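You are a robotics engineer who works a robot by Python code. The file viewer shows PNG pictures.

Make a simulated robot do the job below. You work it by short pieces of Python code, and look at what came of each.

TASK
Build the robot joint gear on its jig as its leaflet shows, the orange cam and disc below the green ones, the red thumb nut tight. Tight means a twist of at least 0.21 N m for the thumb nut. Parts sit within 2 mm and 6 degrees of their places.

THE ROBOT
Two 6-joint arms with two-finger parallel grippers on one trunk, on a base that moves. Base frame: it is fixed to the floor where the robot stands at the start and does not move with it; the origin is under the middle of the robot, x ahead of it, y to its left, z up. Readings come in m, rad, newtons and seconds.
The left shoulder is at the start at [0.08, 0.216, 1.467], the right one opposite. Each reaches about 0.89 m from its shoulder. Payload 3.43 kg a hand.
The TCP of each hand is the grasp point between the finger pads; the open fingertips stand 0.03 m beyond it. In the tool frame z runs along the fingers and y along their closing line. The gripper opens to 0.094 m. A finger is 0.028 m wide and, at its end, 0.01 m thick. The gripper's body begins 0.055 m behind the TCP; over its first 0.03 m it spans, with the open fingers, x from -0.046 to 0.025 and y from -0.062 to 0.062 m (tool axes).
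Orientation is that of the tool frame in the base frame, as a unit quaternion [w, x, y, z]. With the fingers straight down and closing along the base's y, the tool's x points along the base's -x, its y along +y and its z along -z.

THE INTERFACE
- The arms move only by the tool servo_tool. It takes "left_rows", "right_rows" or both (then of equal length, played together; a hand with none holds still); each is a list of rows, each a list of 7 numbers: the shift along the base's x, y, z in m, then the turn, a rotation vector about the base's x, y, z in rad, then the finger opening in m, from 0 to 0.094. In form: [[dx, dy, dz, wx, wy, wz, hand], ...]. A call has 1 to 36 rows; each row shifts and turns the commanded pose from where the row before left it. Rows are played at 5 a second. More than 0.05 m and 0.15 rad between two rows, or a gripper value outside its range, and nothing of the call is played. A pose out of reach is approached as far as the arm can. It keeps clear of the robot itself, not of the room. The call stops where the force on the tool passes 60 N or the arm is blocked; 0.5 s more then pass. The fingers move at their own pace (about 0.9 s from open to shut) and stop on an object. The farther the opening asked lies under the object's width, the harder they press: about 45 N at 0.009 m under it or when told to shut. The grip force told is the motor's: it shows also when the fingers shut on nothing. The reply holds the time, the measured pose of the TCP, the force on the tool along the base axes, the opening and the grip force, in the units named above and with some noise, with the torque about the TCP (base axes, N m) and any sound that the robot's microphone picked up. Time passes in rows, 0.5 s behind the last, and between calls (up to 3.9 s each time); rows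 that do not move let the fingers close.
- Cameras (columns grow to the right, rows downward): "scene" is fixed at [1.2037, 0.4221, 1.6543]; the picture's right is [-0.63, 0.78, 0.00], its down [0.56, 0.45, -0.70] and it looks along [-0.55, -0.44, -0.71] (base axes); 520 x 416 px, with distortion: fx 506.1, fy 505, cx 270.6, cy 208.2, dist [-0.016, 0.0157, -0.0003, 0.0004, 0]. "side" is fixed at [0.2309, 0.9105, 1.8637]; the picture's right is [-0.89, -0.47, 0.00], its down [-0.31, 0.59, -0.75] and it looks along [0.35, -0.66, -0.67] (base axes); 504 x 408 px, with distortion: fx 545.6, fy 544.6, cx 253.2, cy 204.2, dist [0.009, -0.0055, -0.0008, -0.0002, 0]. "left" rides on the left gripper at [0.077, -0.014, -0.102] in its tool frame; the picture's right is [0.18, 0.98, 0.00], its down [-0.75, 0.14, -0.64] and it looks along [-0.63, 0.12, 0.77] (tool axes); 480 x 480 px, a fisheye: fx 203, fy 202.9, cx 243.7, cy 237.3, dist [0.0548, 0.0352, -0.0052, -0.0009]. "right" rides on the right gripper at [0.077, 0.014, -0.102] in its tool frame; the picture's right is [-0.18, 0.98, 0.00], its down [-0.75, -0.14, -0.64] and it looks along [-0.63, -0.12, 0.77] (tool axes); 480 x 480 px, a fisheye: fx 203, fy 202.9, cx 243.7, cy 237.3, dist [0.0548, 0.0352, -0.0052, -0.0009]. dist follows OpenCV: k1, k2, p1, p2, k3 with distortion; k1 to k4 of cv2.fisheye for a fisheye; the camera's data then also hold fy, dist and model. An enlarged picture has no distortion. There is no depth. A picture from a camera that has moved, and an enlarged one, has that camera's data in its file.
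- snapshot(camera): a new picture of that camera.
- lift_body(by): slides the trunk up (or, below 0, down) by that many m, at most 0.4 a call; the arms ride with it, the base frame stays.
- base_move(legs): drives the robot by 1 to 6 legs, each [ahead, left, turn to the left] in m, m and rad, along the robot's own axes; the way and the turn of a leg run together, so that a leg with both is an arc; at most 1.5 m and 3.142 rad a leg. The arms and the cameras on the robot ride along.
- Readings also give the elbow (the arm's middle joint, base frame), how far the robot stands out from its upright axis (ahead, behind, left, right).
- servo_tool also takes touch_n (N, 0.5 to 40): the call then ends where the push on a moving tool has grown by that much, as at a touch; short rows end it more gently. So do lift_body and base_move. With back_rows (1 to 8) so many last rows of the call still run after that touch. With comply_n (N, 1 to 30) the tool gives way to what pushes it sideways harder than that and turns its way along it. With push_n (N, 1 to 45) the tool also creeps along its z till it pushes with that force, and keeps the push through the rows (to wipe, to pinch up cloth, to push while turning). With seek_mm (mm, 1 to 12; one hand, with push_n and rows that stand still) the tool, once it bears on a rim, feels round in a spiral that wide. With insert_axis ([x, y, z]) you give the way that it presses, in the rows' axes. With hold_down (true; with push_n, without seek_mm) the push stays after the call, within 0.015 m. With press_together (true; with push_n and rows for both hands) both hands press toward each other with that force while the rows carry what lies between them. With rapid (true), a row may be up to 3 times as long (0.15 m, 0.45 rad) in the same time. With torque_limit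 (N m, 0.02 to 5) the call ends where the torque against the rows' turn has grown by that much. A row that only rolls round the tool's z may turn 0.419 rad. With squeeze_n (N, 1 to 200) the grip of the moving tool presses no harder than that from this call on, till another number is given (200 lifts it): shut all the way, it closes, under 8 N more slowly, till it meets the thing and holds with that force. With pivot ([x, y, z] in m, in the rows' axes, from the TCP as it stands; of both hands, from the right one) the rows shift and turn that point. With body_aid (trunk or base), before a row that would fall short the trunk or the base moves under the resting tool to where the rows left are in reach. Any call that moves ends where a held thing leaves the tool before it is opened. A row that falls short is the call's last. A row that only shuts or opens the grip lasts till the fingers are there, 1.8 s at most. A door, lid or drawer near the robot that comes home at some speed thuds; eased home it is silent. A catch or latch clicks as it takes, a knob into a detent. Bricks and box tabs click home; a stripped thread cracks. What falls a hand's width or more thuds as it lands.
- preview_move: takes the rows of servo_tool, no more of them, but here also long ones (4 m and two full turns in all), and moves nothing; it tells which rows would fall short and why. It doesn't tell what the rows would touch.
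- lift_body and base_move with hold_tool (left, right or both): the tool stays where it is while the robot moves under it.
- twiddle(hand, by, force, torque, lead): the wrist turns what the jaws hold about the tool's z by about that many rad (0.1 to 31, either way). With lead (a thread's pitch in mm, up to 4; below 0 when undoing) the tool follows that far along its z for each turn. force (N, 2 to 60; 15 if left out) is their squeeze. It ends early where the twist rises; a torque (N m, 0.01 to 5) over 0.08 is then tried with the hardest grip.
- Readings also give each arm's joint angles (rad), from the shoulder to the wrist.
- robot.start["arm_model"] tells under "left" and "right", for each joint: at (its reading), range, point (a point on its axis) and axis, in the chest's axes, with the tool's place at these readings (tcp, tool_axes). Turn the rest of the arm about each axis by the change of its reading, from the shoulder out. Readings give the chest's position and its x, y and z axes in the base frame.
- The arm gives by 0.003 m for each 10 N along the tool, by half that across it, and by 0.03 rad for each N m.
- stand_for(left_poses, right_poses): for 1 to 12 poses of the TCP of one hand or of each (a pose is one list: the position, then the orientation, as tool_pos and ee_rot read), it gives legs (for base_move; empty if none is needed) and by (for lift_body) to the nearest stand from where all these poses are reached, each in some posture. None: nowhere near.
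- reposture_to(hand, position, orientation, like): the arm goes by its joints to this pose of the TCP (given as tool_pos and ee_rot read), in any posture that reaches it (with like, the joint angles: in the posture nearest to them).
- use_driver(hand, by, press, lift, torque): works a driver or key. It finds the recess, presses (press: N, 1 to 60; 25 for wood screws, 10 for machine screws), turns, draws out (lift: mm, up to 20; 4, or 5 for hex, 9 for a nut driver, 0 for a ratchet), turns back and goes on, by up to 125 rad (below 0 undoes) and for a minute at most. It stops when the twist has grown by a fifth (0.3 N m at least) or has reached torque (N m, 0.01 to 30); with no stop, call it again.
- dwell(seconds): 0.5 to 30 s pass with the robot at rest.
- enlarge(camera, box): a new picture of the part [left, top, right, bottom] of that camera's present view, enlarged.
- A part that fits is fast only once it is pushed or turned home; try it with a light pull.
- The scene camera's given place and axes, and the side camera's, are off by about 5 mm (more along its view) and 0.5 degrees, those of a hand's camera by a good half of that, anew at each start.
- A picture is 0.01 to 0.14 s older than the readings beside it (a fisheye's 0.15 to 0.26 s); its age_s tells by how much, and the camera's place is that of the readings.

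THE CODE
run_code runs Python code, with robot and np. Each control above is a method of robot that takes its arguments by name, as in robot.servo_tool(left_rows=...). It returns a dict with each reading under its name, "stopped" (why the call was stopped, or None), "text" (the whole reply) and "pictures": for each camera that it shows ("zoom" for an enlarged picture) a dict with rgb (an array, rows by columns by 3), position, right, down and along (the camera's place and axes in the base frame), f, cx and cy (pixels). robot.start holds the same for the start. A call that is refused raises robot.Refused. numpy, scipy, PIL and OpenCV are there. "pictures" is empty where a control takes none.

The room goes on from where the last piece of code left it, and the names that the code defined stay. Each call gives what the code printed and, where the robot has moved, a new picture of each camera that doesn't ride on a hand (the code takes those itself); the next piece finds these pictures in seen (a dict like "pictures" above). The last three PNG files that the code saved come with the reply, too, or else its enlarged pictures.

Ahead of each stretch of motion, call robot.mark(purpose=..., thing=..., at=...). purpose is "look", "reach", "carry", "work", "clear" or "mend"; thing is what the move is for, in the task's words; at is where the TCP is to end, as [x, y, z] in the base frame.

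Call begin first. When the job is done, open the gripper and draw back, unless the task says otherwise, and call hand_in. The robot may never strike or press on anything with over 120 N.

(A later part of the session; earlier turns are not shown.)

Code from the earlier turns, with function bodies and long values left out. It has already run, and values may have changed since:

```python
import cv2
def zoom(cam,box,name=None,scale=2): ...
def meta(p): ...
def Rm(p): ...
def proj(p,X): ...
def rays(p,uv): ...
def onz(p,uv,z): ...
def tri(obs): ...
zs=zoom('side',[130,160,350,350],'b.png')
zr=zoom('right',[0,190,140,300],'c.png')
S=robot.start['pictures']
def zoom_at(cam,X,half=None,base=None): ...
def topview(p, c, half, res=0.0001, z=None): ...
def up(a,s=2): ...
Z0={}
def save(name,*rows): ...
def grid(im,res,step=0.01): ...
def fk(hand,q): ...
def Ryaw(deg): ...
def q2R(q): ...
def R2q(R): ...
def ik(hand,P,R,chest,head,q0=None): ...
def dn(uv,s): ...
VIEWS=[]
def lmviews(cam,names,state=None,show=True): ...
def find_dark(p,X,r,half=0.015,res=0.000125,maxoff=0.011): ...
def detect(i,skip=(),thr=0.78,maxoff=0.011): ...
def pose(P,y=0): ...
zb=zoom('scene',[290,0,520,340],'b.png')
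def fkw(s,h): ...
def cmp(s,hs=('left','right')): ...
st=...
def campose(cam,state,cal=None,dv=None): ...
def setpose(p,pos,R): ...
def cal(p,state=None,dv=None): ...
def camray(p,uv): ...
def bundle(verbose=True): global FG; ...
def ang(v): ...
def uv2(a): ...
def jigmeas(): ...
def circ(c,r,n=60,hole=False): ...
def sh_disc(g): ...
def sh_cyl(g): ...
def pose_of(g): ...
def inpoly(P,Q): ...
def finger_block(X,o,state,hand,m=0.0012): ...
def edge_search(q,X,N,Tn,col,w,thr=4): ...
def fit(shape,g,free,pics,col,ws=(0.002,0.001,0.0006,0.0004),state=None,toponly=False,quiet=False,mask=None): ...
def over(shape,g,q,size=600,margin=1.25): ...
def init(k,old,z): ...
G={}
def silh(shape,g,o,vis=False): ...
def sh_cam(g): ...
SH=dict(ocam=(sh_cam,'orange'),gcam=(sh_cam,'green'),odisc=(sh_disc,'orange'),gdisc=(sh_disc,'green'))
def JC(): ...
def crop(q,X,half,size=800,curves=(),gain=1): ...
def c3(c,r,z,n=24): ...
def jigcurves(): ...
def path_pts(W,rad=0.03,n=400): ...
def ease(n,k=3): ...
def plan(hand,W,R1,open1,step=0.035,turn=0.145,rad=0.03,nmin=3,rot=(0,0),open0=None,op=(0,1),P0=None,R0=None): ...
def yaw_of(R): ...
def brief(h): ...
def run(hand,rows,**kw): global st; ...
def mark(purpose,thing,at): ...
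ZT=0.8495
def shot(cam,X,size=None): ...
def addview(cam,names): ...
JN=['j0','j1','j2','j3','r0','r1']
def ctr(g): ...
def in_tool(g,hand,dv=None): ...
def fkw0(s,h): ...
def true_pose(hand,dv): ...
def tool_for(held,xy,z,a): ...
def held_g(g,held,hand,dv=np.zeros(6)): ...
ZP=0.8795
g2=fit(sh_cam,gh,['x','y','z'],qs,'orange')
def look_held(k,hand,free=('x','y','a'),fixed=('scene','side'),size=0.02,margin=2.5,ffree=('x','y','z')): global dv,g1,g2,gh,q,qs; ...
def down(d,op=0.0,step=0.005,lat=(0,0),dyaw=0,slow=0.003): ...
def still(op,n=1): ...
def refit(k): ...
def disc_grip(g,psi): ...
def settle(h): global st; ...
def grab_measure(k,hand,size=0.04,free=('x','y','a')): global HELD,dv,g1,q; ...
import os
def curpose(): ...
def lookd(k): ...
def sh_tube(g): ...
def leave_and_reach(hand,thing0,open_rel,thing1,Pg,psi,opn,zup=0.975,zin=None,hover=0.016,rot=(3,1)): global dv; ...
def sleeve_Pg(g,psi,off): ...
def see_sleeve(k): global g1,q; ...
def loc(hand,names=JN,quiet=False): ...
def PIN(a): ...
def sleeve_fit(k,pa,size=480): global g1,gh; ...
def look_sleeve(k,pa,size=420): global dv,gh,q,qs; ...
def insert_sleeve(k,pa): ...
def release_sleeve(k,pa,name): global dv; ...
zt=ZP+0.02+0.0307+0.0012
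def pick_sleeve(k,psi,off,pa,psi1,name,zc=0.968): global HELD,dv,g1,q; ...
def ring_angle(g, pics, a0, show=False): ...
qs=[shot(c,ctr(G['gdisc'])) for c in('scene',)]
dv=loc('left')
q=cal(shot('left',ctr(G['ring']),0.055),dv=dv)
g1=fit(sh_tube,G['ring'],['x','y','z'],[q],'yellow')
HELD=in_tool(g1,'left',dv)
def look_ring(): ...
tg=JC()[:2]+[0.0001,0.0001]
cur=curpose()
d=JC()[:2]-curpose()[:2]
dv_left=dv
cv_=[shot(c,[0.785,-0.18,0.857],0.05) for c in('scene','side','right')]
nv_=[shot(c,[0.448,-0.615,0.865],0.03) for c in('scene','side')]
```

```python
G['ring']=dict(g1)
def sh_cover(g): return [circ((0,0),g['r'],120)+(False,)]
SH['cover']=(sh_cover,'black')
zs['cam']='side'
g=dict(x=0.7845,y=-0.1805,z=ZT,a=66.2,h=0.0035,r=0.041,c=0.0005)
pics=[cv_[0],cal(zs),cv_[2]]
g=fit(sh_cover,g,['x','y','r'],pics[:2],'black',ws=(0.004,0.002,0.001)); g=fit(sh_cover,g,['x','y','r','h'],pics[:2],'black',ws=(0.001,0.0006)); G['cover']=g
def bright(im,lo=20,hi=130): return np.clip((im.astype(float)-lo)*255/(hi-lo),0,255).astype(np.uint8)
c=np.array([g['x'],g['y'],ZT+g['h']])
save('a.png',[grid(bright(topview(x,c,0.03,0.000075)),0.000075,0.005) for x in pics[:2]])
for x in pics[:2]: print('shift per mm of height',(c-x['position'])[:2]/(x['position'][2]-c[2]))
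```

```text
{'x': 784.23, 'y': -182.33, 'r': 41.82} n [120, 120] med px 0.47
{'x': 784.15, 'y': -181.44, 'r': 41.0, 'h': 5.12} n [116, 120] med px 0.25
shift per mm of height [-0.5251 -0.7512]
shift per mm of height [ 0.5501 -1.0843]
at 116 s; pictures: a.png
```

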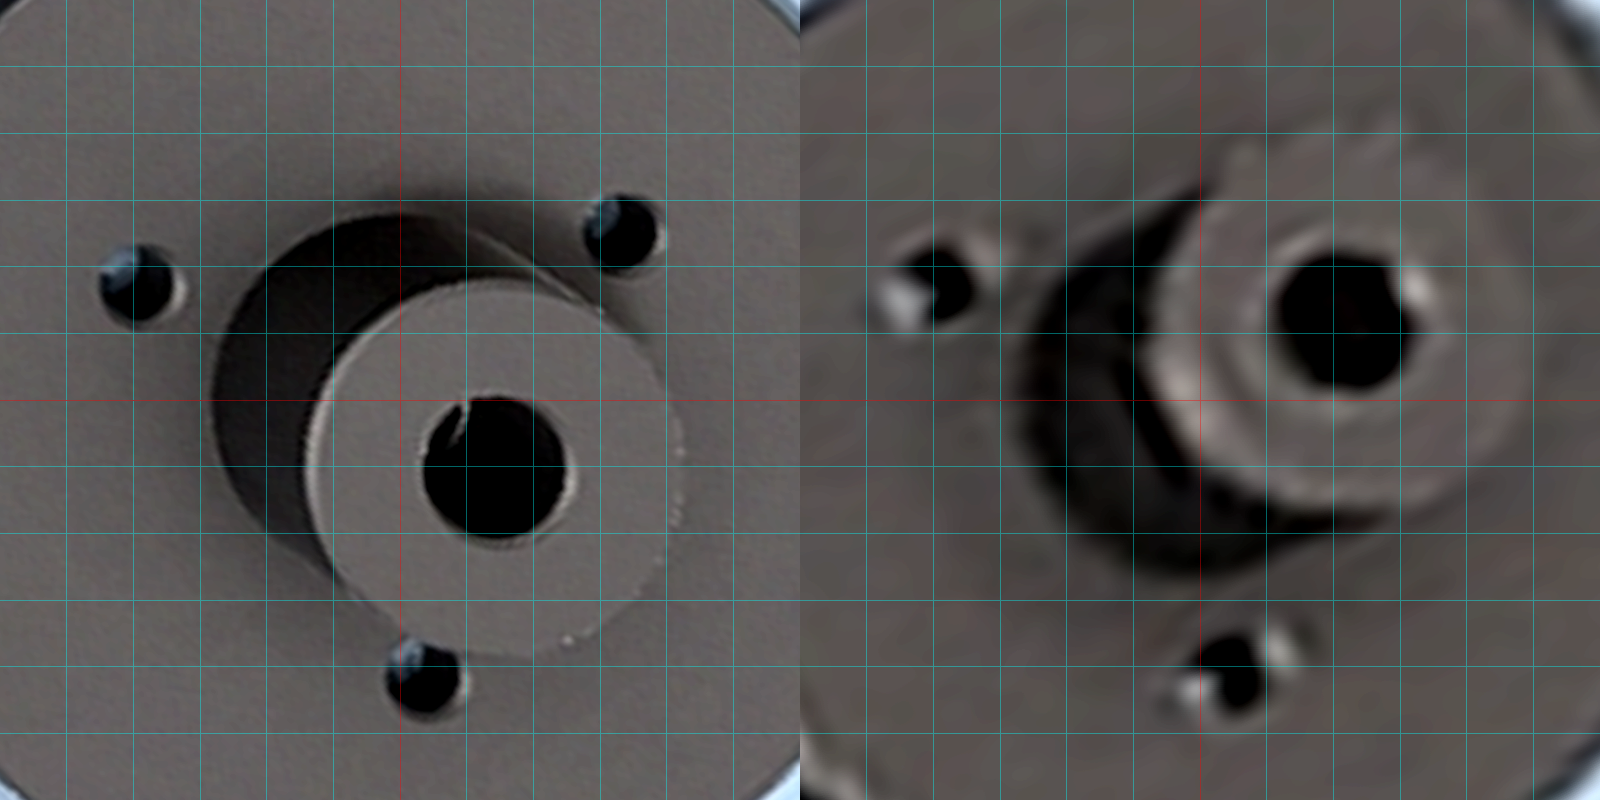

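```python
def sh_cover(g): return [circ((0,0),g['r'],120)+(False,)]+[circ(0.021*uv2(a),g['rh'],24,True)+(True,) for a in(0,120,240)]
SH['cover']=(sh_cover,None)
G['cover'].update(h=0.005,r=0.041,rh=0.0028,a=66.0)
G['cover']=g=fit(sh_cover,G['cover'],['x','y','a','rh'],pics[:2],None,ws=(0.0007,0.0005))
psi=-25; Pg=np.array([g['x'],g['y'],ZT+0.005+0.0025+0.0307])
PL,RL=true_pose('left',dv_left); park=np.array([0.51,0.47,0.99])
lrows=[[0,0,0.004,0,0,0,0.094],[0,0,0.007,0,0,0,0.094],[0,0,0.009,0,0,0,0.094]]+plan('left',[np.r_[PL[:2],0.985],park],Ryaw(-10),0.094,rot=(2,0),rad=0.03,P0=PL+[0,0,0.02],R0=RL,step=0.04)
PR,RR=fkw(st,'right'); PR=(PR+np.array(st['right_tool_pos']))/2
rrows=plan('right',[np.r_[Pg[:2],0.985],Pg+[0,0,0.016]],Ryaw(psi),0.044,rot=(0,1),rad=0.05,P0=PR,R0=RR,open0=0.094,op=(0,0.5),step=0.022)
n=len(lrows)-len(rrows); print(len(lrows),len(rrows)); rrows=still(0.094,n)+rrows
pv=robot.preview_move(left_rows=lrows,right_rows=rrows)['text']; print(pv); assert 'every row' in pv,pv
mark('reach','black cover',Pg)
st=robot.servo_tool(left_rows=lrows,right_rows=rrows); brief('left'); settle('right'); print('aim',(Pg+[0,0,0.016])*1000)
ALLN=JN+['t0','t1','t2','t3']
dv=loc('right',ALLN)
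q=cal(shot('right',ctr(g),0.05),dv=dv); g1=fit(sh_cover,g,['x','y','z','a'],[q],None); in_tool(g1,'right',dv)
qs=[shot(c,ctr(G['ring'])) for c in('scene','side')]; G['ring']=fit(sh_tube,G['ring'],['x','y','z','tx','ty'],qs,'yellow'); fit(sh_disc,G['gdisc'],['x','y','z','a'],qs,'green',toponly=True)
save('a.png',[over(sh_cover,g1,q,520,1.2)]+[crop(x,ctr(G['ring']),0.052,520) for x in qs])
```

```text
{'x': 784.03, 'y': -181.46, 'a': 66.1, 'rh': 2.74} n [184, 176] med px 0.25
18 12
left hand would fall short: row 10, 11, 12, 13, 14, 15, 16, 17, 18 (row 10: the arm would meet the robot's body; short by 0.023 m and 0.07 rad; another posture of the arm reaches the last pose; with body_aid the robot looks for a place from which the rows are in reach)
Traceback (most recent call last):
  File "code57", line 12, in <module>
    pv=robot.preview_move(left_rows=lrows,right_rows=rrows)['text']; print(pv); assert 'every row' in pv,pv
                                                                                       ^^^^^^^^^^^^^^^^^
AssertionError: left hand would fall short: row 10, 11, 12, 13, 14, 15, 16, 17, 18 (row 10: the arm would meet the robot's body; short by 0.023 m and 0.07 rad; another posture of the arm reaches the last pose; with body_aid the robot looks for a place from which the rows are in reach)
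at 116 s; pictures: scene, side
```

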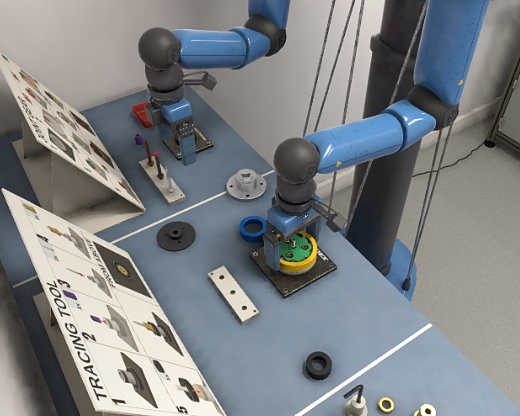

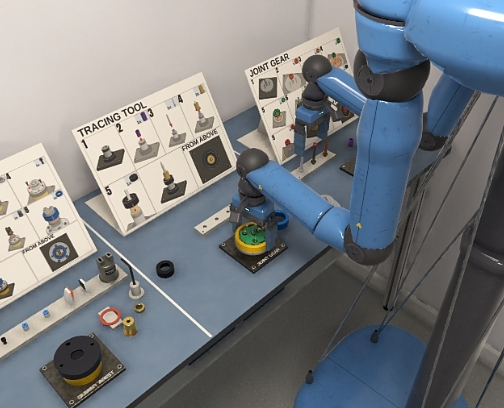

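```python
park=np.array([0.53,0.47,0.975])
lrows=[[0,0,0.004,0,0,0,0.094],[0,0,0.007,0,0,0,0.094],[0,0,0.009,0,0,0,0.094]]+plan('left',[np.r_[PL[:2],0.975],[0.715,0.22,0.975],[0.655,0.38,0.975],park],Ryaw(-10),0.094,rot=(2,0),rad=0.07,P0=PL+[0,0,0.02],R0=RL,step=0.04)
print((PL+np.cumsum(np.array(lrows)[:,:3],0)).round(3)[:8])
rrows=plan('right',[np.r_[Pg[:2],0.985],Pg+[0,0,0.016]],Ryaw(psi),0.044,rot=(0,1),rad=0.05,P0=PR,R0=RR,open0=0.094,op=(0,0.5),step=0.022)
n=len(lrows)-len(rrows); print(len(lrows),len(rrows)); rrows=still(0.094,n)+rrows
pv=robot.preview_move(left_rows=lrows,right_rows=rrows)['text']; print(pv); assert 'every row' in pv,pv
mark('reach','black cover',Pg)
st=robot.servo_tool(left_rows=lrows,right_rows=rrows); brief('left'); settle('right'); print('aim',(Pg+[0,0,0.016])*1000)
ALLN=JN+['t0','t1','t2','t3']
dv=loc('right',ALLN)
q=cal(shot('right',ctr(g),0.05),dv=dv); g1=fit(sh_cover,g,['x','y','z','a'],[q],None); in_tool(g1,'right',dv)
qs=[shot(c,ctr(G['ring'])) for c in('scene','side')]; G['ring']=fit(sh_tube,G['ring'],['x','y','z','tx','ty'],qs,'yellow'); fit(sh_disc,G['gdisc'],['x','y','z','a'],qs,'green',toponly=True)
save('a.png',[over(sh_cover,g1,q,520,1.2)]+[crop(x,ctr(G['ring']),0.052,520) for x in qs])
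```

```text
[[0.686 0.053 0.919]
 [0.686 0.053 0.926]
 [0.686 0.053 0.935]
 [0.686 0.053 0.948]
 [0.689 0.069 0.967]
 [0.695 0.107 0.975]
 [0.702 0.146 0.975]
 [0.707 0.185 0.975]]
18 12
every row is in reach
t 120.3 stop None | fk [530.48 470.88 976.08] read [529.  472.  975.4] yaw -10.10 tilt [ 0.15 -0.06] F [-0.1, 0.2, 0.6] T [-0.02, 0.03, -0.06] gap 0.0939 0.0 chest [0.2705, -0.0486, 1.4671]
    left joints allow a turn about the tool's z of: [1.571, -4.363] / right joints allow a turn about the tool's z of: [2.269, -3.491]
t 120.8 stop None | fk [ 784.56 -181.7   903.  ] read [ 784.  -181.9  902.8] yaw -24.71 tilt [ 0.03 -0.12] F [0.4, -0.6, -0.1] T [-0.02, -0.04, -0.01] gap 0.0443 0.0 chest [0.2705, -0.0486, 1.467]
    left_mean force: [0.47, -0.19, 0.01] / right_mean force: [-0.28, -0.03, 0.16]
aim [ 784.0328 -181.4599  903.7   ]
53 right r0 [-0.2   0.28] 0.93
   dv [ 0.16 -0.31  0.04  0.01 -0.02 -0.05] true tcp [ 784.72 -182.01  903.04] cost 0.1
{'x': 784.69, 'y': -180.91, 'z': 848.89, 'a': 66.3} n [134] med px 0.23
   in tool [ 0.55  1.08 54.15] rel yaw 91.02
{'x': 686.09, 'y': 53.57, 'z': 879.78, 'tx': -0.02, 'ty': -0.05} n [245, 246] med px 0.00
{'x': 686.74, 'y': 55.65, 'z': 889.59, 'a': 13.11} n [202, 200] med px 0.24
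at 121 s; pictures: scene, side, a.png
```

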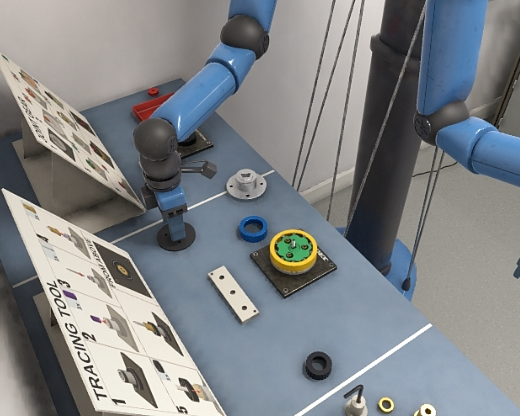

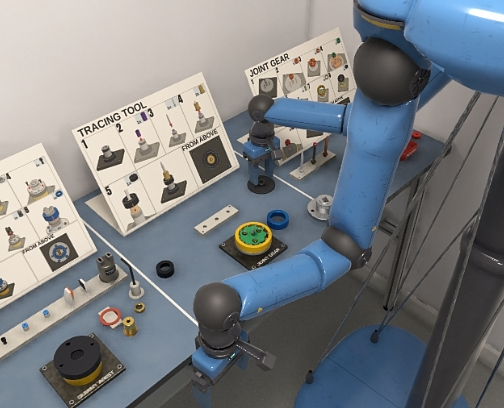

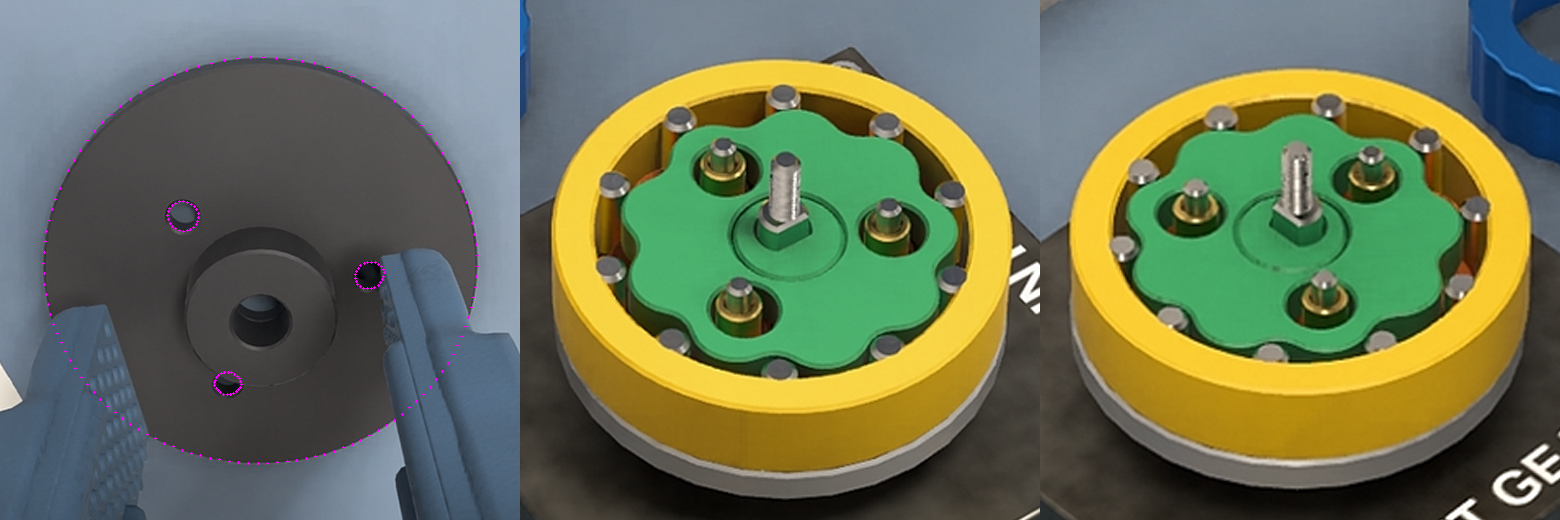

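```python
G['cover']=g1
P0,R0=true_pose('right',dv); Pg=np.array([g1['x'],g1['y'],g1['z']+0.0385]); Pg[:2]=P0[:2]+0.65*(Pg[:2]-P0[:2])
run('right',plan('right',[Pg],Ryaw(psi),0.044,step=0.006,P0=P0,R0=R0)+still(0.0),squeeze_n=30); print('aim',Pg*1000)
assert 0.025<st['right_finger_gap']<0.029
grab_measure('cover','right',size=0.05,free=('x','y','z','a'))
P0,R0=true_pose('right',dv); P1,R1=tool_for(HELD,JC()[:2],0.927,12.5)
rows=plan('right',[np.r_[P0[:2],0.965],np.r_[P1[:2],0.988],P1],R1,0.0,rot=(1,1),rad=0.035,P0=P0,R0=R0,step=0.03)
pv=robot.preview_move(right_rows=rows)['text']; assert 'every row' in pv,pv
mark('carry','black cover',tool_for(HELD,JC()[:2],ZP+0.0204,12.5)[0])
run('right',rows); print('aim',P1*1000,yaw_of(R1)); settle('right')
def look_cover():
    look_held('cover','right',free=('x','y','z','a'),size=0.05,margin=1.3,ffree=('x','y','z','a','tx','ty')); print('cur',curpose()*[1000,1000,1000,1],'target',JC()[:2]*1000)
look_cover()
```

```text
t 123.2 stop None | fk [ 784.78 -180.25  888.95] read [ 783.9 -181.8  887.6] yaw -25.22 tilt [ 0.14 -0.09] F [-0.8, -0.2, -0.2] T [0.01, -0.04, -0.02] gap 0.027 26.9 chest [0.2706, -0.0487, 1.467]
    right joints allow a turn about the tool's z of: [2.269, -3.491]
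aim [ 784.7042 -181.292   887.3909]
54 right r0 [0.63 0.71] 0.92
   dv [-0.35 -0.44 -0.39  0.03 -0.01  0.  ] true tcp [ 784.43 -180.69  888.55] cost 0.1
{'x': 784.74, 'y': -180.91, 'z': 849.08, 'a': 66.12} n [109] med px 0.07
   in tool [-0.26 -0.04 39.48] rel yaw 91.34
t 126.3 stop None | fk [686.09  54.19 966.51] read [686.   55.1 965.9] yaw -78.89 tilt [-0.12  0.14] F [-0.1, -0.3, 0.9] T [0.01, -0.05, -0.01] gap 0.027 26.3 chest [0.2707, -0.049, 1.4671]
    right joints allow a turn about the tool's z of: [0.873, -5.061]
aim [686.4286  54.4766 966.4748] -78.83921029815725
t 126.8 stop None | fk [685.77  54.29 966.81] read [685.9  55.1 966.1] yaw -78.83 tilt [-0.15  0.09] F [-0.6, -0.5, -0.4] T [0.02, 0.0, -0.02] gap 0.027 26.1 chest [0.2705, -0.0486, 1.467]
    left_mean force: [-0.16, -0.25, 0.1] / right_mean force: [0.42, -0.02, -0.56]
55 right j0 [ 0.37 -0.18] 0.88; j2 [ 0.31 -0.13] 0.87; j3 [0.01 0.01] 0.88; r0 [-0.05  0.47] 0.94; r1 [-0.37  0.14] 0.93
   dv [-0.32  0.17  0.52  0.23 -0.89 -0.82] true tcp [685.45  54.46 967.33] cost 3.8
pred [685.39  54.27 927.85] 12.46 tilt [0.27 0.11]
{'x': 685.42, 'y': 54.26, 'z': 927.86, 'a': 12.41} n [95] med px 0.21
   in tool [-0.28 -0.02 39.47] rel yaw 91.29
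{'x': 685.1, 'y': 53.85, 'z': 927.74, 'a': 12.18, 'tx': 0.38, 'ty': -0.0} n [107, 111] med px 0.23
cur [685.2594  54.0544 927.7975  12.2972] target [686.4425  54.0986]
at 127 s; pictures: scene, side, a.png
```

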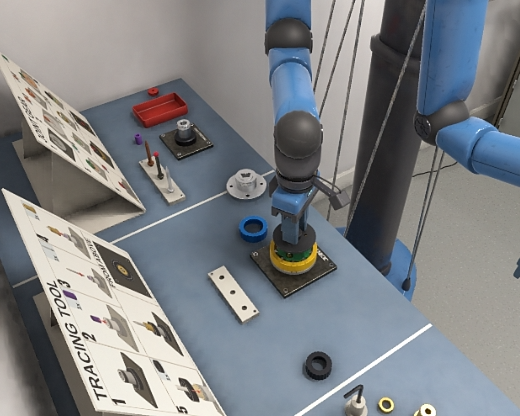

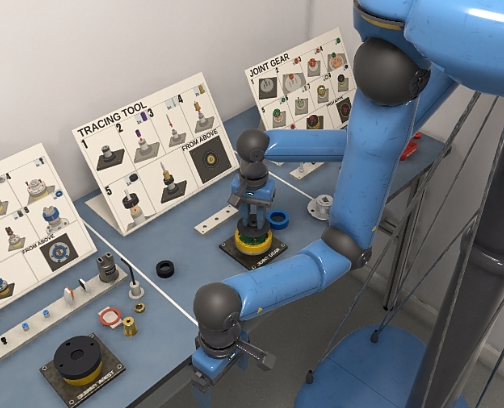

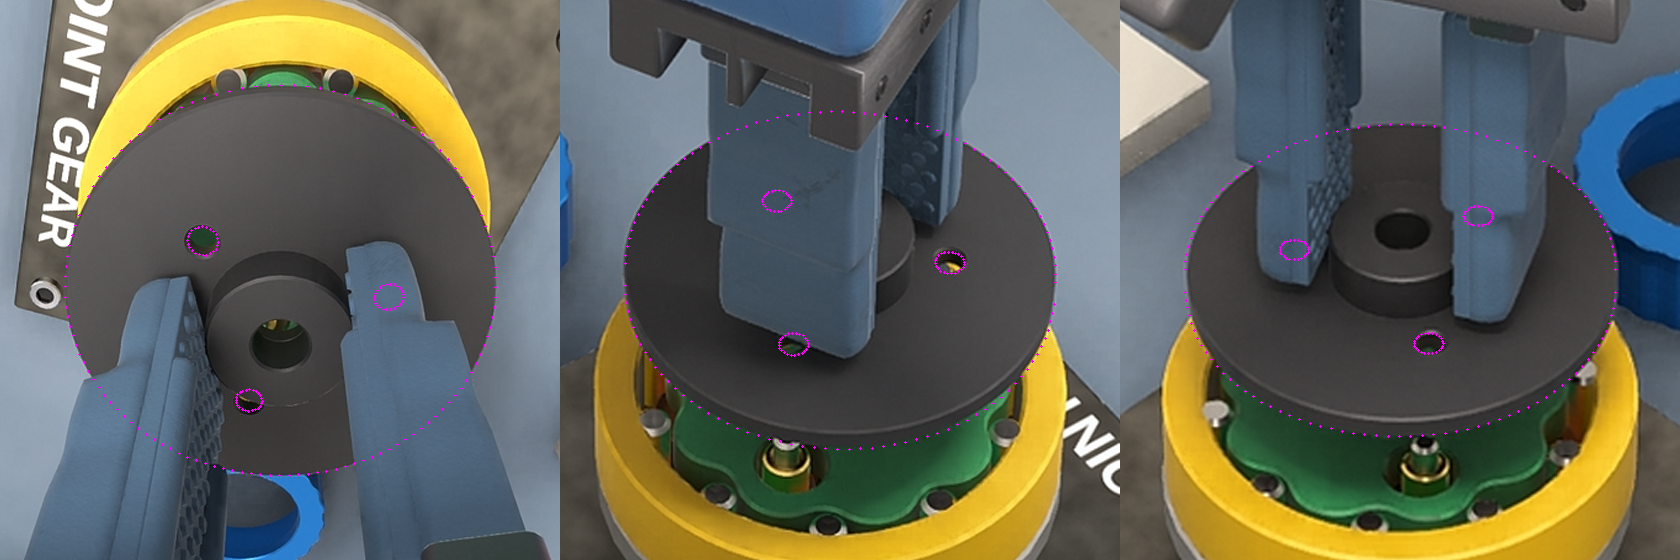

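```python
cur=curpose(); d=JC()[:2]-cur[:2]
run('right',down(cur[2]-0.9085,lat=d*0.6,dyaw=0.15,slow=0,step=0.004),touch_n=6); settle('right'); look_cover()
cur=curpose(); d=JC()[:2]-cur[:2]
if np.linalg.norm(d)<0.0008 and st['stopped'] is None:
    run('right',[[float(d[0]*0.65),float(d[1]*0.65),-0.001,0,0,float(np.radians(12.5-cur[3])*0.6),0.0]]+down(cur[2]-0.001-(ZP+0.0204)+0.001,step=0.002),touch_n=7); settle('right'); look_cover()
```

```text
t 128.3 stop None | fk [688.23  55.62 946.49] read [687.3  55.7 945.5] yaw -78.90 tilt [-0.02  0.2 ] F [0.3, 0.2, -0.6] T [0.03, -0.02, 0.0] gap 0.027 25.8 chest [0.2706, -0.0486, 1.467]
    right joints allow a turn about the tool's z of: [0.873, -5.061]
t 128.8 stop None | fk [687.91  55.35 946.49] read [687.4  55.8 945.8] yaw -78.90 tilt [-0.11  0.13] F [-0.3, -0.5, -0.6] T [0.01, 0.05, 0.01] gap 0.027 25.7 chest [0.2706, -0.0486, 1.467]
    left_mean force: [0.29, -0.03, -0.04] / right_mean force: [0.08, -0.09, -0.24]
56 right j0 [1.01 0.06] 0.87; j2 [1.2  0.34] 0.86; j3 [1.18 0.18] 0.88; r1 [0.91 0.21] 0.94
   dv [-1.17 -0.23 -0.03  0.21 -0.7   0.34] true tcp [686.74  55.12 946.46] cost 3.5
pred [686.7   54.95 906.98] 12.46 tilt [0.3  0.08]
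{'x': 686.72, 'y': 54.94, 'z': 907.07, 'a': 11.81} n [97] med px 0.22
   in tool [-0.27 -0.03 39.39] rel yaw 90.69
{'x': 686.54, 'y': 54.8, 'z': 907.02, 'a': 12.39, 'tx': 0.26, 'ty': 0.03} n [106, 112] med px 0.23
cur [686.6274  54.8701 907.0432  12.1014] target [686.4425  54.0986]
t 130.3 stop None | fk [686.9   54.08 940.24] read [685.4  54.  939.4] yaw -78.37 tilt [-0.14  0.24] F [0.2, 1.8, 1.4] T [0.05, 0.0, -0.07] gap 0.027 26.3 chest [0.2706, -0.0481, 1.4683]
    right joints allow a turn about the tool's z of: [0.873, -5.061]
t 130.8 stop None | fk [687.61  54.9  941.28] read [685.5  54.  939.4] yaw -78.37 tilt [-0.05  0.3 ] F [0.5, 4.2, 1.9] T [0.08, 0.03, -0.06] gap 0.027 25.8 chest [0.2705, -0.0479, 1.4683]
    left_mean force: [0.09, 0.02, 0.09] / right_mean force: [0.59, 2.4, 1.27]
57 right j0 [ 0.61 -0.23] 0.86; j2 [0.89 0.79] 0.84; j3 [1.68 0.6 ] 0.87; r1 [2.02 0.62] 0.91
   dv [-1.22 -0.87 -1.35  0.2  -0.81 -0.69] true tcp [686.39  54.03 939.94] cost 2.7
pred [686.39  53.98 900.46] 12.93 tilt [0.48 0.01]
{'x': 686.39, 'y': 53.97, 'z': 900.42, 'a': 12.87} n [99] med px 0.19
   in tool [-0.28 -0.04 39.51] rel yaw 91.28
{'x': 686.32, 'y': 53.88, 'z': 900.41, 'a': 12.78, 'tx': 0.55, 'ty': -0.21} n [110, 110] med px 0.23
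cur [686.3593  53.9264 900.4167  12.8221] target [686.4425  54.0986]
at 131 s; pictures: scene, side, a.png
```

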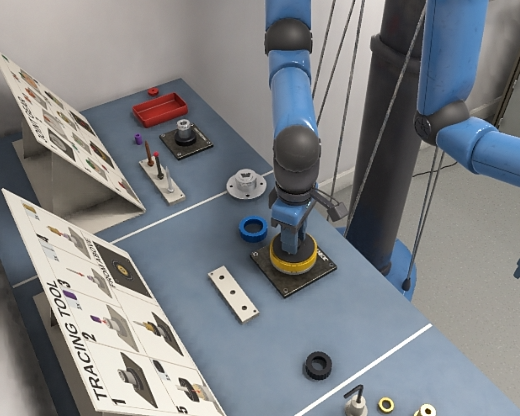

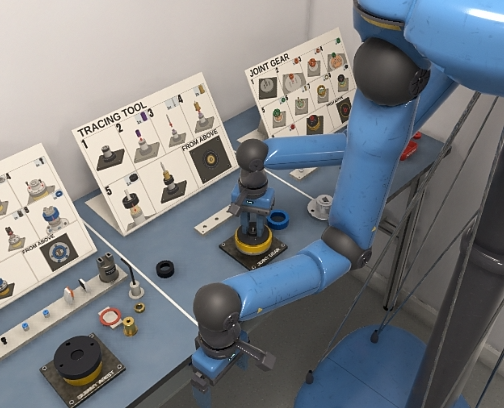

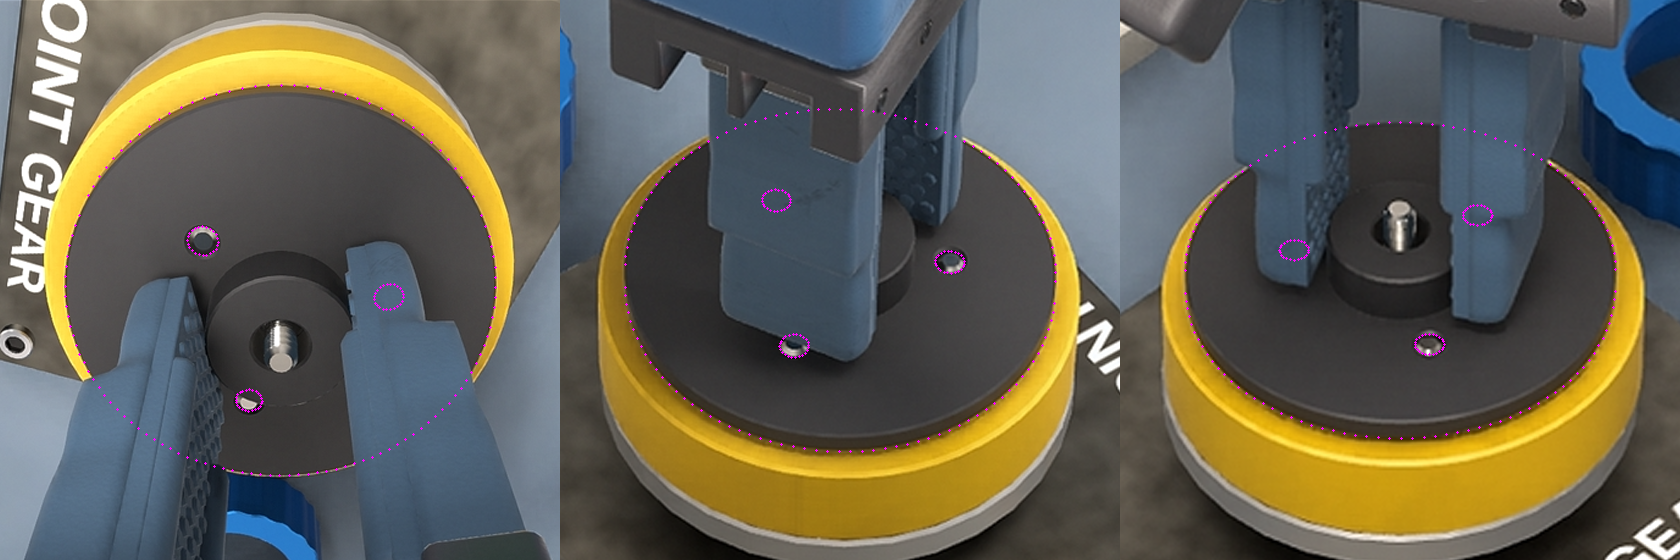

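```python
mark('clear','black cover',[0.686,0.054,0.985])
run('right',still(0.040)); settle('right'); look_cover(); G['cover']=dict(g2); os.remove('a.png')
zr['cam']='right'; zr['state']=robot.start
A=shot('scene',[0.45,-0.613,0.86]); B=cal(zr); C=shot('side',[0.45,-0.613,0.86])
X,e=tri([(cal(Z0['nut']),np.array([160,104])+dn((1438-1040,404),4)),(B,dn((174,399),2))]); print('nut top',X,e)
g=dict(x=X[0],y=X[1],z=X[2]-0.012,a=0,h=0.012,r=0.015,rh=0.003,c=0.0006,n=60)
g=fit(sh_tube,g,['x','y','z','h','r','rh'],[A,B],'red'); G['nut']=g; SH['nut']=(sh_tube,'red')
save('b.png',[over(sh_tube,g,x,500,1.8) for x in(A,B,C)])
zt['cam']='scene' if isinstance(zt,dict) else None
```

```text
t 131.6 stop None | fk [686.88  53.62 939.5 ] read [686.8  53.3 938.6] yaw -78.40 tilt [0.04 0.03] F [0.1, 0.3, -0.4] T [-0.01, -0.01, 0.04] gap 0.0398 0.0 chest [0.2706, -0.0486, 1.4682]
    left_mean force: [0.11, 0.17, -0.19] / right_mean force: [0.1, 1.12, 0.93] / right joints allow a turn about the tool's z of: [0.873, -5.061]
t 132.2 stop None | fk [686.76  53.71 939.52] read [686.8  53.5 938.8] yaw -78.40 tilt [0.04 0.04] F [-0.5, 0.2, -0.9] T [0.0, 0.01, 0.0] gap 0.0398 0.1 chest [0.2705, -0.0486, 1.4682]
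    left_mean force: [-0.06, -0.14, -0.11] / right_mean force: [0.07, -0.05, -0.13]
58 right j0 [-0.07 -0.19] 0.87; j2 [0.01 0.58] 0.85; j3 [0.37 0.72] 0.87; r1 [0.42 0.83] 0.93
   dv [-0.29 -0.69 -0.63  0.31 -1.21 -1.66] true tcp [686.46  53.03 938.89] cost 6.4
pred [686.55  52.8  899.42] 12.85 tilt [ 0.22 -0.1 ]
{'x': 686.49, 'y': 54.05, 'z': 900.3, 'a': 12.93} n [116] med px 0.25
   in tool [ 0.97  0.15 38.59] rel yaw 91.43
{'x': 686.31, 'y': 53.96, 'z': 900.32, 'a': 13.06, 'tx': 0.12, 'ty': -0.21} n [109, 124] med px 0.25
cur [686.4001  54.0008 900.3115  12.9976] target [686.4425  54.0986]
nut top [ 0.4487 -0.6248  0.8657] [1.636626815236561e-05, 1.636626815236458e-05]
{'x': 448.47, 'y': -625.02, 'z': 855.61, 'h': 10.04, 'r': 14.69, 'rh': 3.44} n [100, 100] med px 0.24
Traceback (most recent call last):
  File "code61", line 10, in <module>
    zt['cam']='scene' if isinstance(zt,dict) else None
    ~~^^^^^^^
TypeError: 'float' object does not support item assignment
at 132 s; pictures: scene, side, b.png
```

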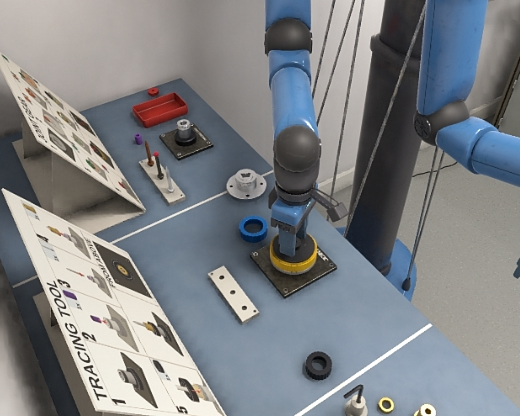

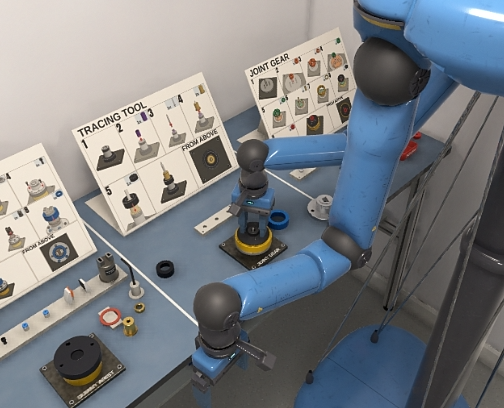

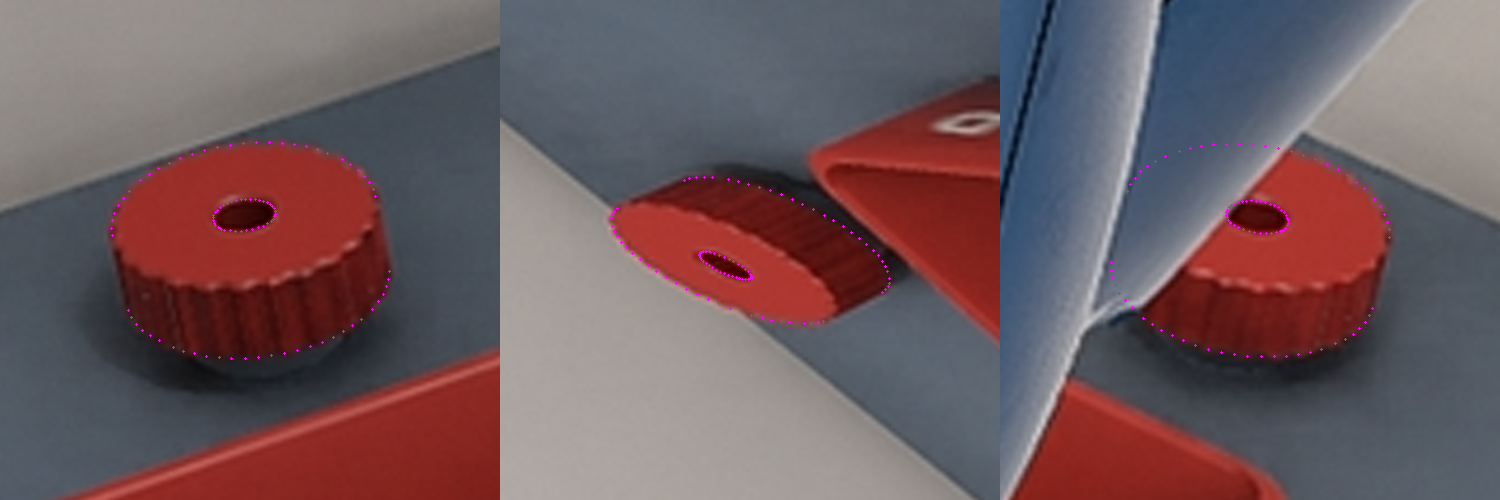

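```python
ztr=zoom('scene',[110,60,220,148],'a.png'); ztr['cam']='scene'
zw=zoom('side',[330,90,504,300],'b.png'); zw['cam']='side'
```

```text
at 132 s; pictures: a.png, b.png
```

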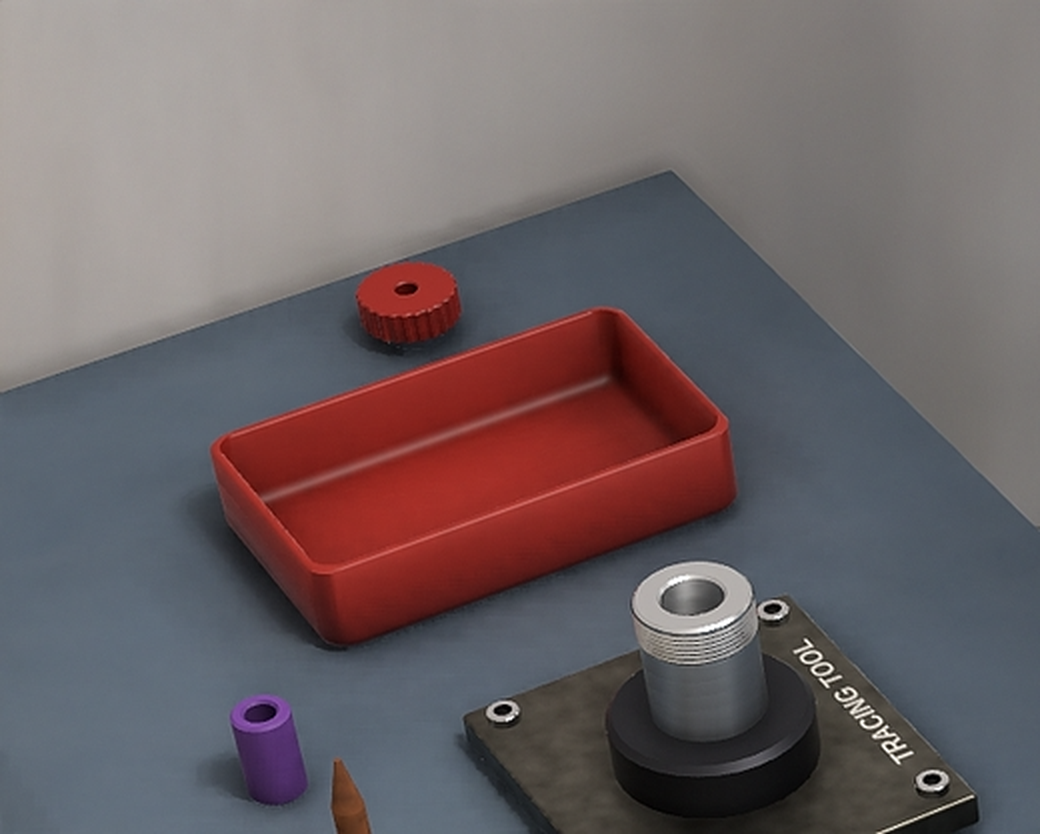

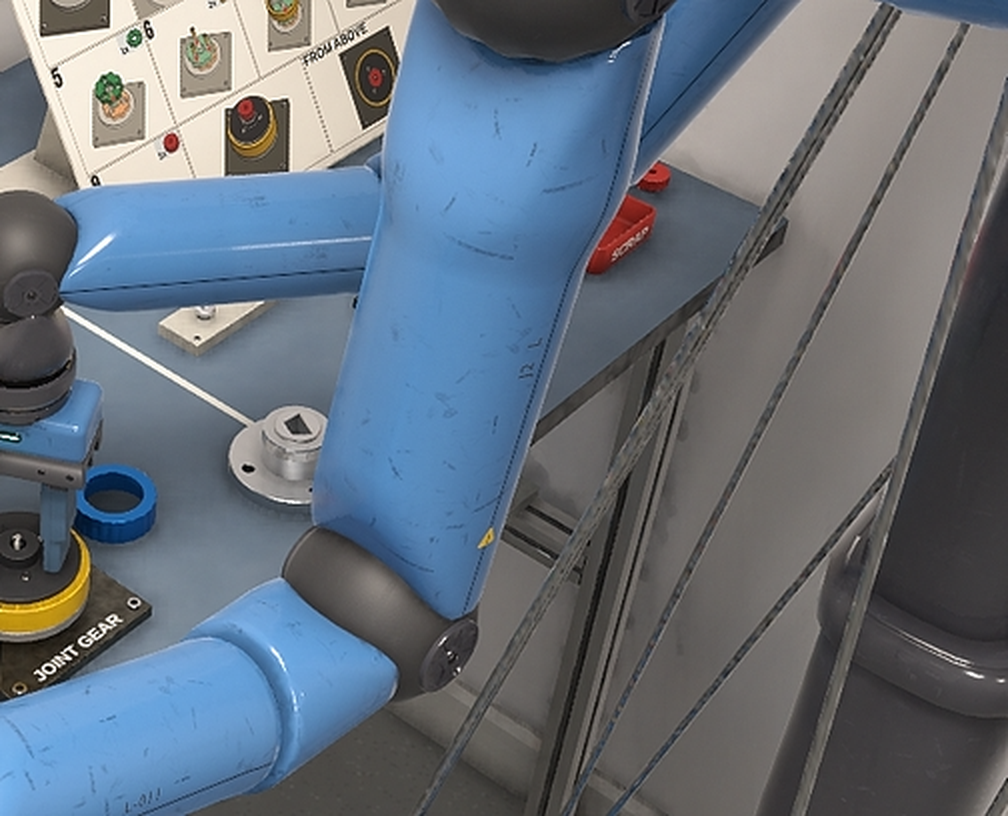

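```python
ex=np.r_[uv2(-17.3),0]; ey=np.r_[uv2(72.7),0]; NP_=np.array([G['nut']['x'],G['nut']['y'],0])
def rel(X): X=np.atleast_2d(X); return np.c_[(X-NP_)@ex,(X-NP_)@ey,X[:,2]].round(4)
Q=cal(ztr)
print('table end',rel(onz(Q,dn([(670,170),(2,391)],2),ZT)))
print('tray foot',rel(onz(Q,dn([(340,646),(736,497)],2),ZT)))
for h in(0.025,0.03): print('tray rim',rel(onz(Q,dn([(322,572),(727,425),(605,307),(215,438)],2),ZT+h)))
zb['cam']='scene'; print('skirting foot scene',rel(onz(cal(zb),dn([(480,497),(560,466),(670,423),(850,310)],2),0)))
R0_=cal(dict(S['right'],cam='right'),robot.start)
def planeview(q,o,a,b,n,m,res):
    V,U=np.mgrid[:m,:n]; X=o+U.ravel()[:,None]*res*a+V.ravel()[:,None]*res*b; uv=proj(q,X).astype(np.float32).reshape(m,n,2)
    im=cv2.remap(q['rgb'],uv[...,0],uv[...,1],cv2.INTER_CUBIC)
    for k in range(0,m,50): cv2.line(im,(0,k),(25,k),(255,0,0),1); cv2.line(im,(n//2,k),(n//2+25,k),(255,0,0),1)
    return im
o=NP_-0.9*ex-0.2*ey
save('a.png',*[planeview(x,o,ex,ey,1200,300,0.001) for x in(R0_,cal(zb),cal(zw))])
```

```text
table end [[-0.1063 -0.0399  0.8495]
 [ 0.1154 -0.0416  0.8495]]
tray foot [[ 0.0839  0.133   0.8495]
 [-0.0413  0.1315  0.8495]]
tray rim [[ 0.0841  0.1325  0.8745]
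 [-0.0415  0.1321  0.8745]
 [-0.0398  0.0568  0.8745]
 [ 0.0829  0.0549  0.8745]]
tray rim [[ 0.0862  0.1395  0.8795]
 [-0.0386  0.1391  0.8795]
 [-0.0369  0.0643  0.8795]
 [ 0.085   0.0624  0.8795]]
skirting foot scene [[-0.6723 -0.0437  0.    ]
 [-0.8524 -0.0242  0.    ]
 [-1.1159  0.0033 -0.    ]
 [-1.7083 -0.05    0.    ]]
at 132 s; pictures: a.png
```

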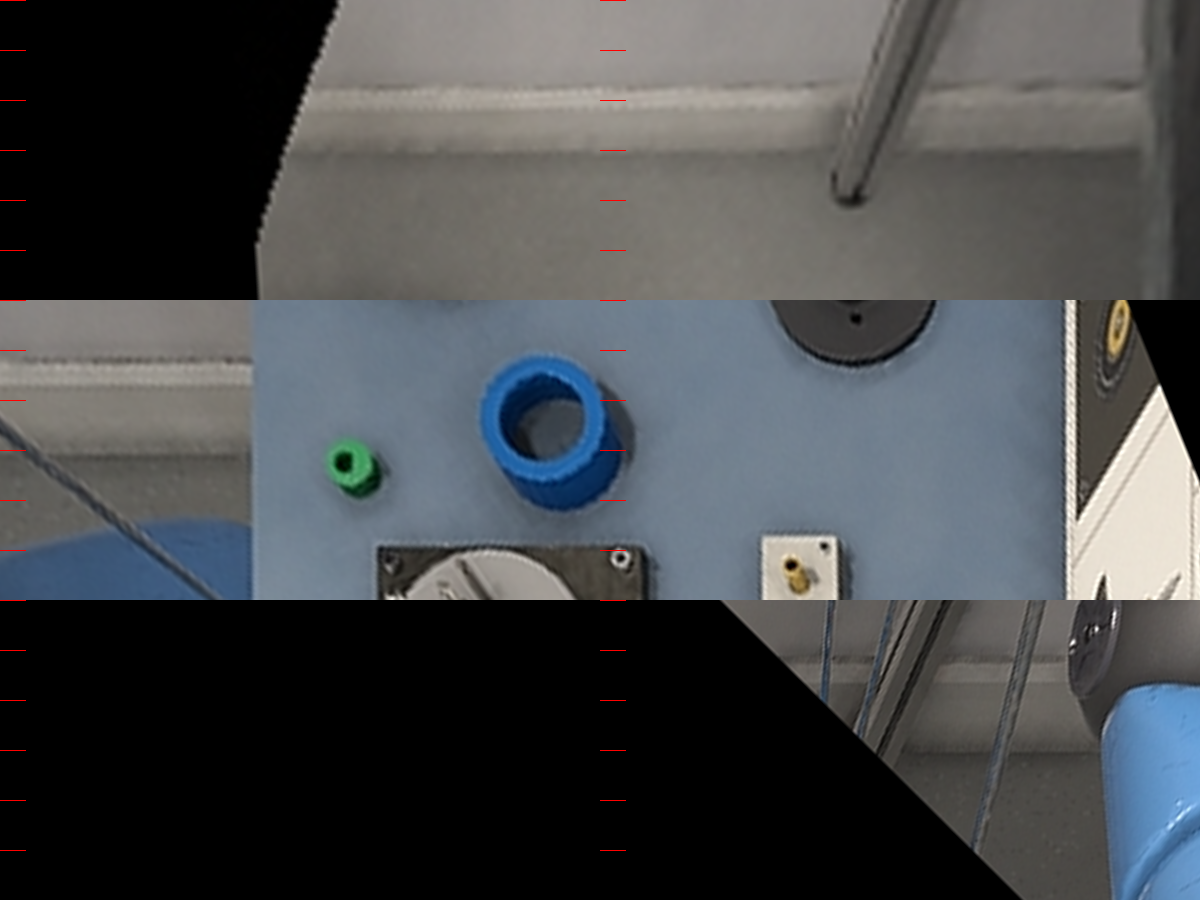

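```python
d=rays(Q,dn((692,597),2))[0]; t=((np.array([0.545,-0.3947])-Q['position'][:2])@d[:2])/(d[:2]@d[:2]); print('tracing jig top',Q['position']+t*d)
P0,R0=true_pose('right',dv)
wb=shot('scene',P0+[0,0,0.205]); wb2=shot('side',P0+[0,0,0.17])
def ballc(q,c,r):
    d=c-q['position']; d/=np.linalg.norm(d); a=np.cross(d,[0,0,1]); a/=np.linalg.norm(a); b=np.cross(d,a); t=np.linspace(0,6.28,90)[:,None]; return c+r*(a*np.cos(t)+b*np.sin(t))
save('b.png',[crop(x,P0+[0,0,0.19],0.075,420,[ballc(x,P0+[0,0,0.205],0.048)]) for x in(wb,wb2)])
g=G['nut']; psi=-107.3; Pg=np.array([g['x'],g['y'],ZT+0.036]); Ph=Pg+0.012*ey+[0,0,0.034]
rows=plan('right',[np.r_[P0[:2],0.99],[0.60,-0.33,0.99],np.r_[(Pg+0.03*ey)[:2],0.975],Ph],Ryaw(psi),0.046,rot=(3,4),rad=0.045,P0=P0,R0=R0,open0=0.04,op=(0.1,0.15),step=0.04)
print(len(rows),(P0+np.cumsum(np.array(rows)[:,:3],0)).round(3)[[0,1,2,3,-5,-4,-3,-2,-1]])
print(robot.preview_move(right_rows=rows)['text'])
```

```text
tracing jig top [ 0.545  -0.3947  0.911 ]
22 [[ 0.686  0.053  0.952]
 [ 0.685  0.046  0.976]
 [ 0.677  0.012  0.99 ]
 [ 0.669 -0.026  0.99 ]
 [ 0.49  -0.536  0.978]
 [ 0.472 -0.57   0.975]
 [ 0.457 -0.599  0.955]
 [ 0.453 -0.61   0.932]
 [ 0.452 -0.614  0.92 ]]
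every row is in reach
at 132 s; pictures: scene, side, b.png
```

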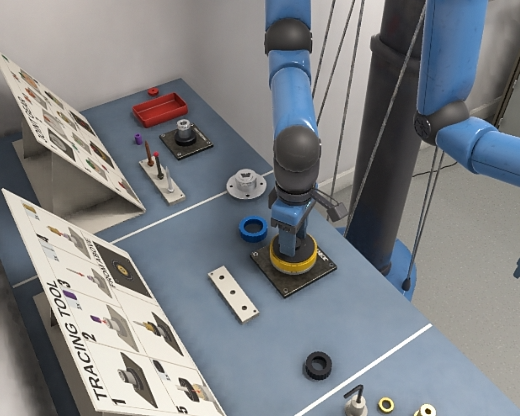

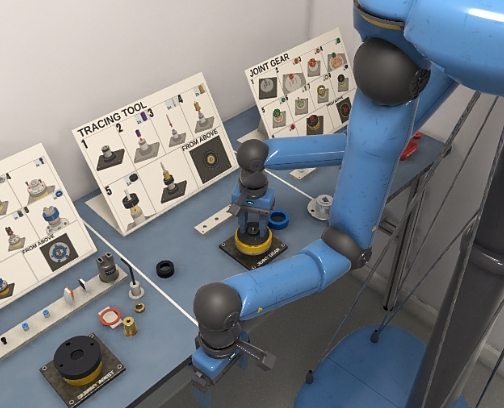

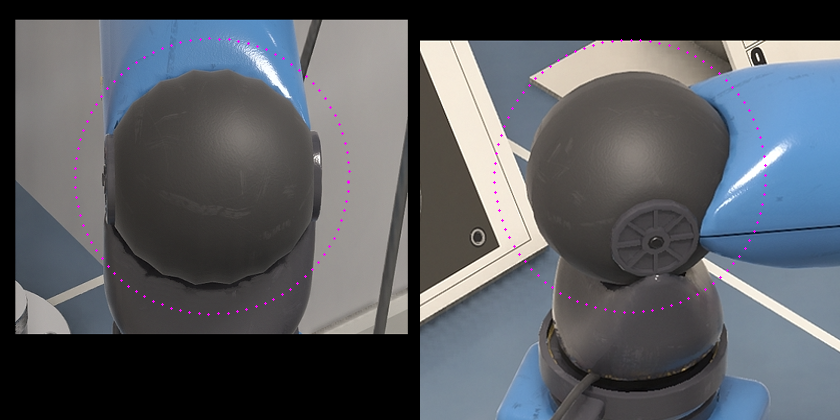

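```python
mark('reach','red thumb nut',Pg)
run('right',rows); settle('right'); print('aim',Ph*1000)
dv=loc('right',ALLN)
q=cal(shot('right',ctr(g),0.025),dv=dv); g1=fit(sh_tube,g,['x','y'],[q],'red'); in_tool(g1,'right',dv)
g3=fit(sh_tube,g1,['x','y','r','rh','h'],[q],'red')
qs=[shot(c,ctr(G['cover'])) for c in('scene','side')]; fit(sh_cover,G['cover'],['x','y','z','a','tx','ty'],qs,None,ws=(0.0006,0.0004))
save('a.png',[VIEWS[-1]['base']['rgb'],over(sh_tube,g3,q,480,1.4)],[crop(x,ctr(G['cover']),0.05,480,gain=1.3) for x in qs])
```

```text
t 137.0 stop None | fk [ 451.6  -612.6   921.44] read [ 451.7 -612.2  920.1] yaw -107.28 tilt [ 0.01 -0.01] F [0.1, 0.3, -0.2] T [0.03, 0.01, 0.0] gap 0.0459 0.1 chest [0.2705, -0.0486, 1.4683]
    right joints allow a turn about the tool's z of: [2.269, -3.665]
t 137.5 stop None | fk [ 451.74 -613.07  921.98] read [ 451.6 -612.2  920.1] yaw -107.28 tilt [ 0.08 -0.16] F [-0.1, -0.6, 0.1] T [-0.01, 0.0, 0.02] gap 0.0459 0.0 chest [0.2704, -0.0486, 1.4682]
    left_mean force: [0.35, -0.06, 0.25] / right_mean force: [-0.24, -0.35, 0.08]
aim [ 452.0349 -613.5662  919.5   ]
59 right 
   no landmark
{'x': 450.62, 'y': -623.75} n [100] med px 0.73
   in tool [-10.78   2.15  65.46] rel yaw 107.28
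{'x': 450.62, 'y': -623.74, 'r': 14.68, 'rh': 3.39, 'h': 10.05} n [100] med px 0.48
{'x': 686.27, 'y': 53.93, 'z': 900.28, 'a': 12.45, 'tx': 0.06, 'ty': -0.17} n [173, 187] med px 0.26
at 137 s; pictures: scene, side, a.png
```

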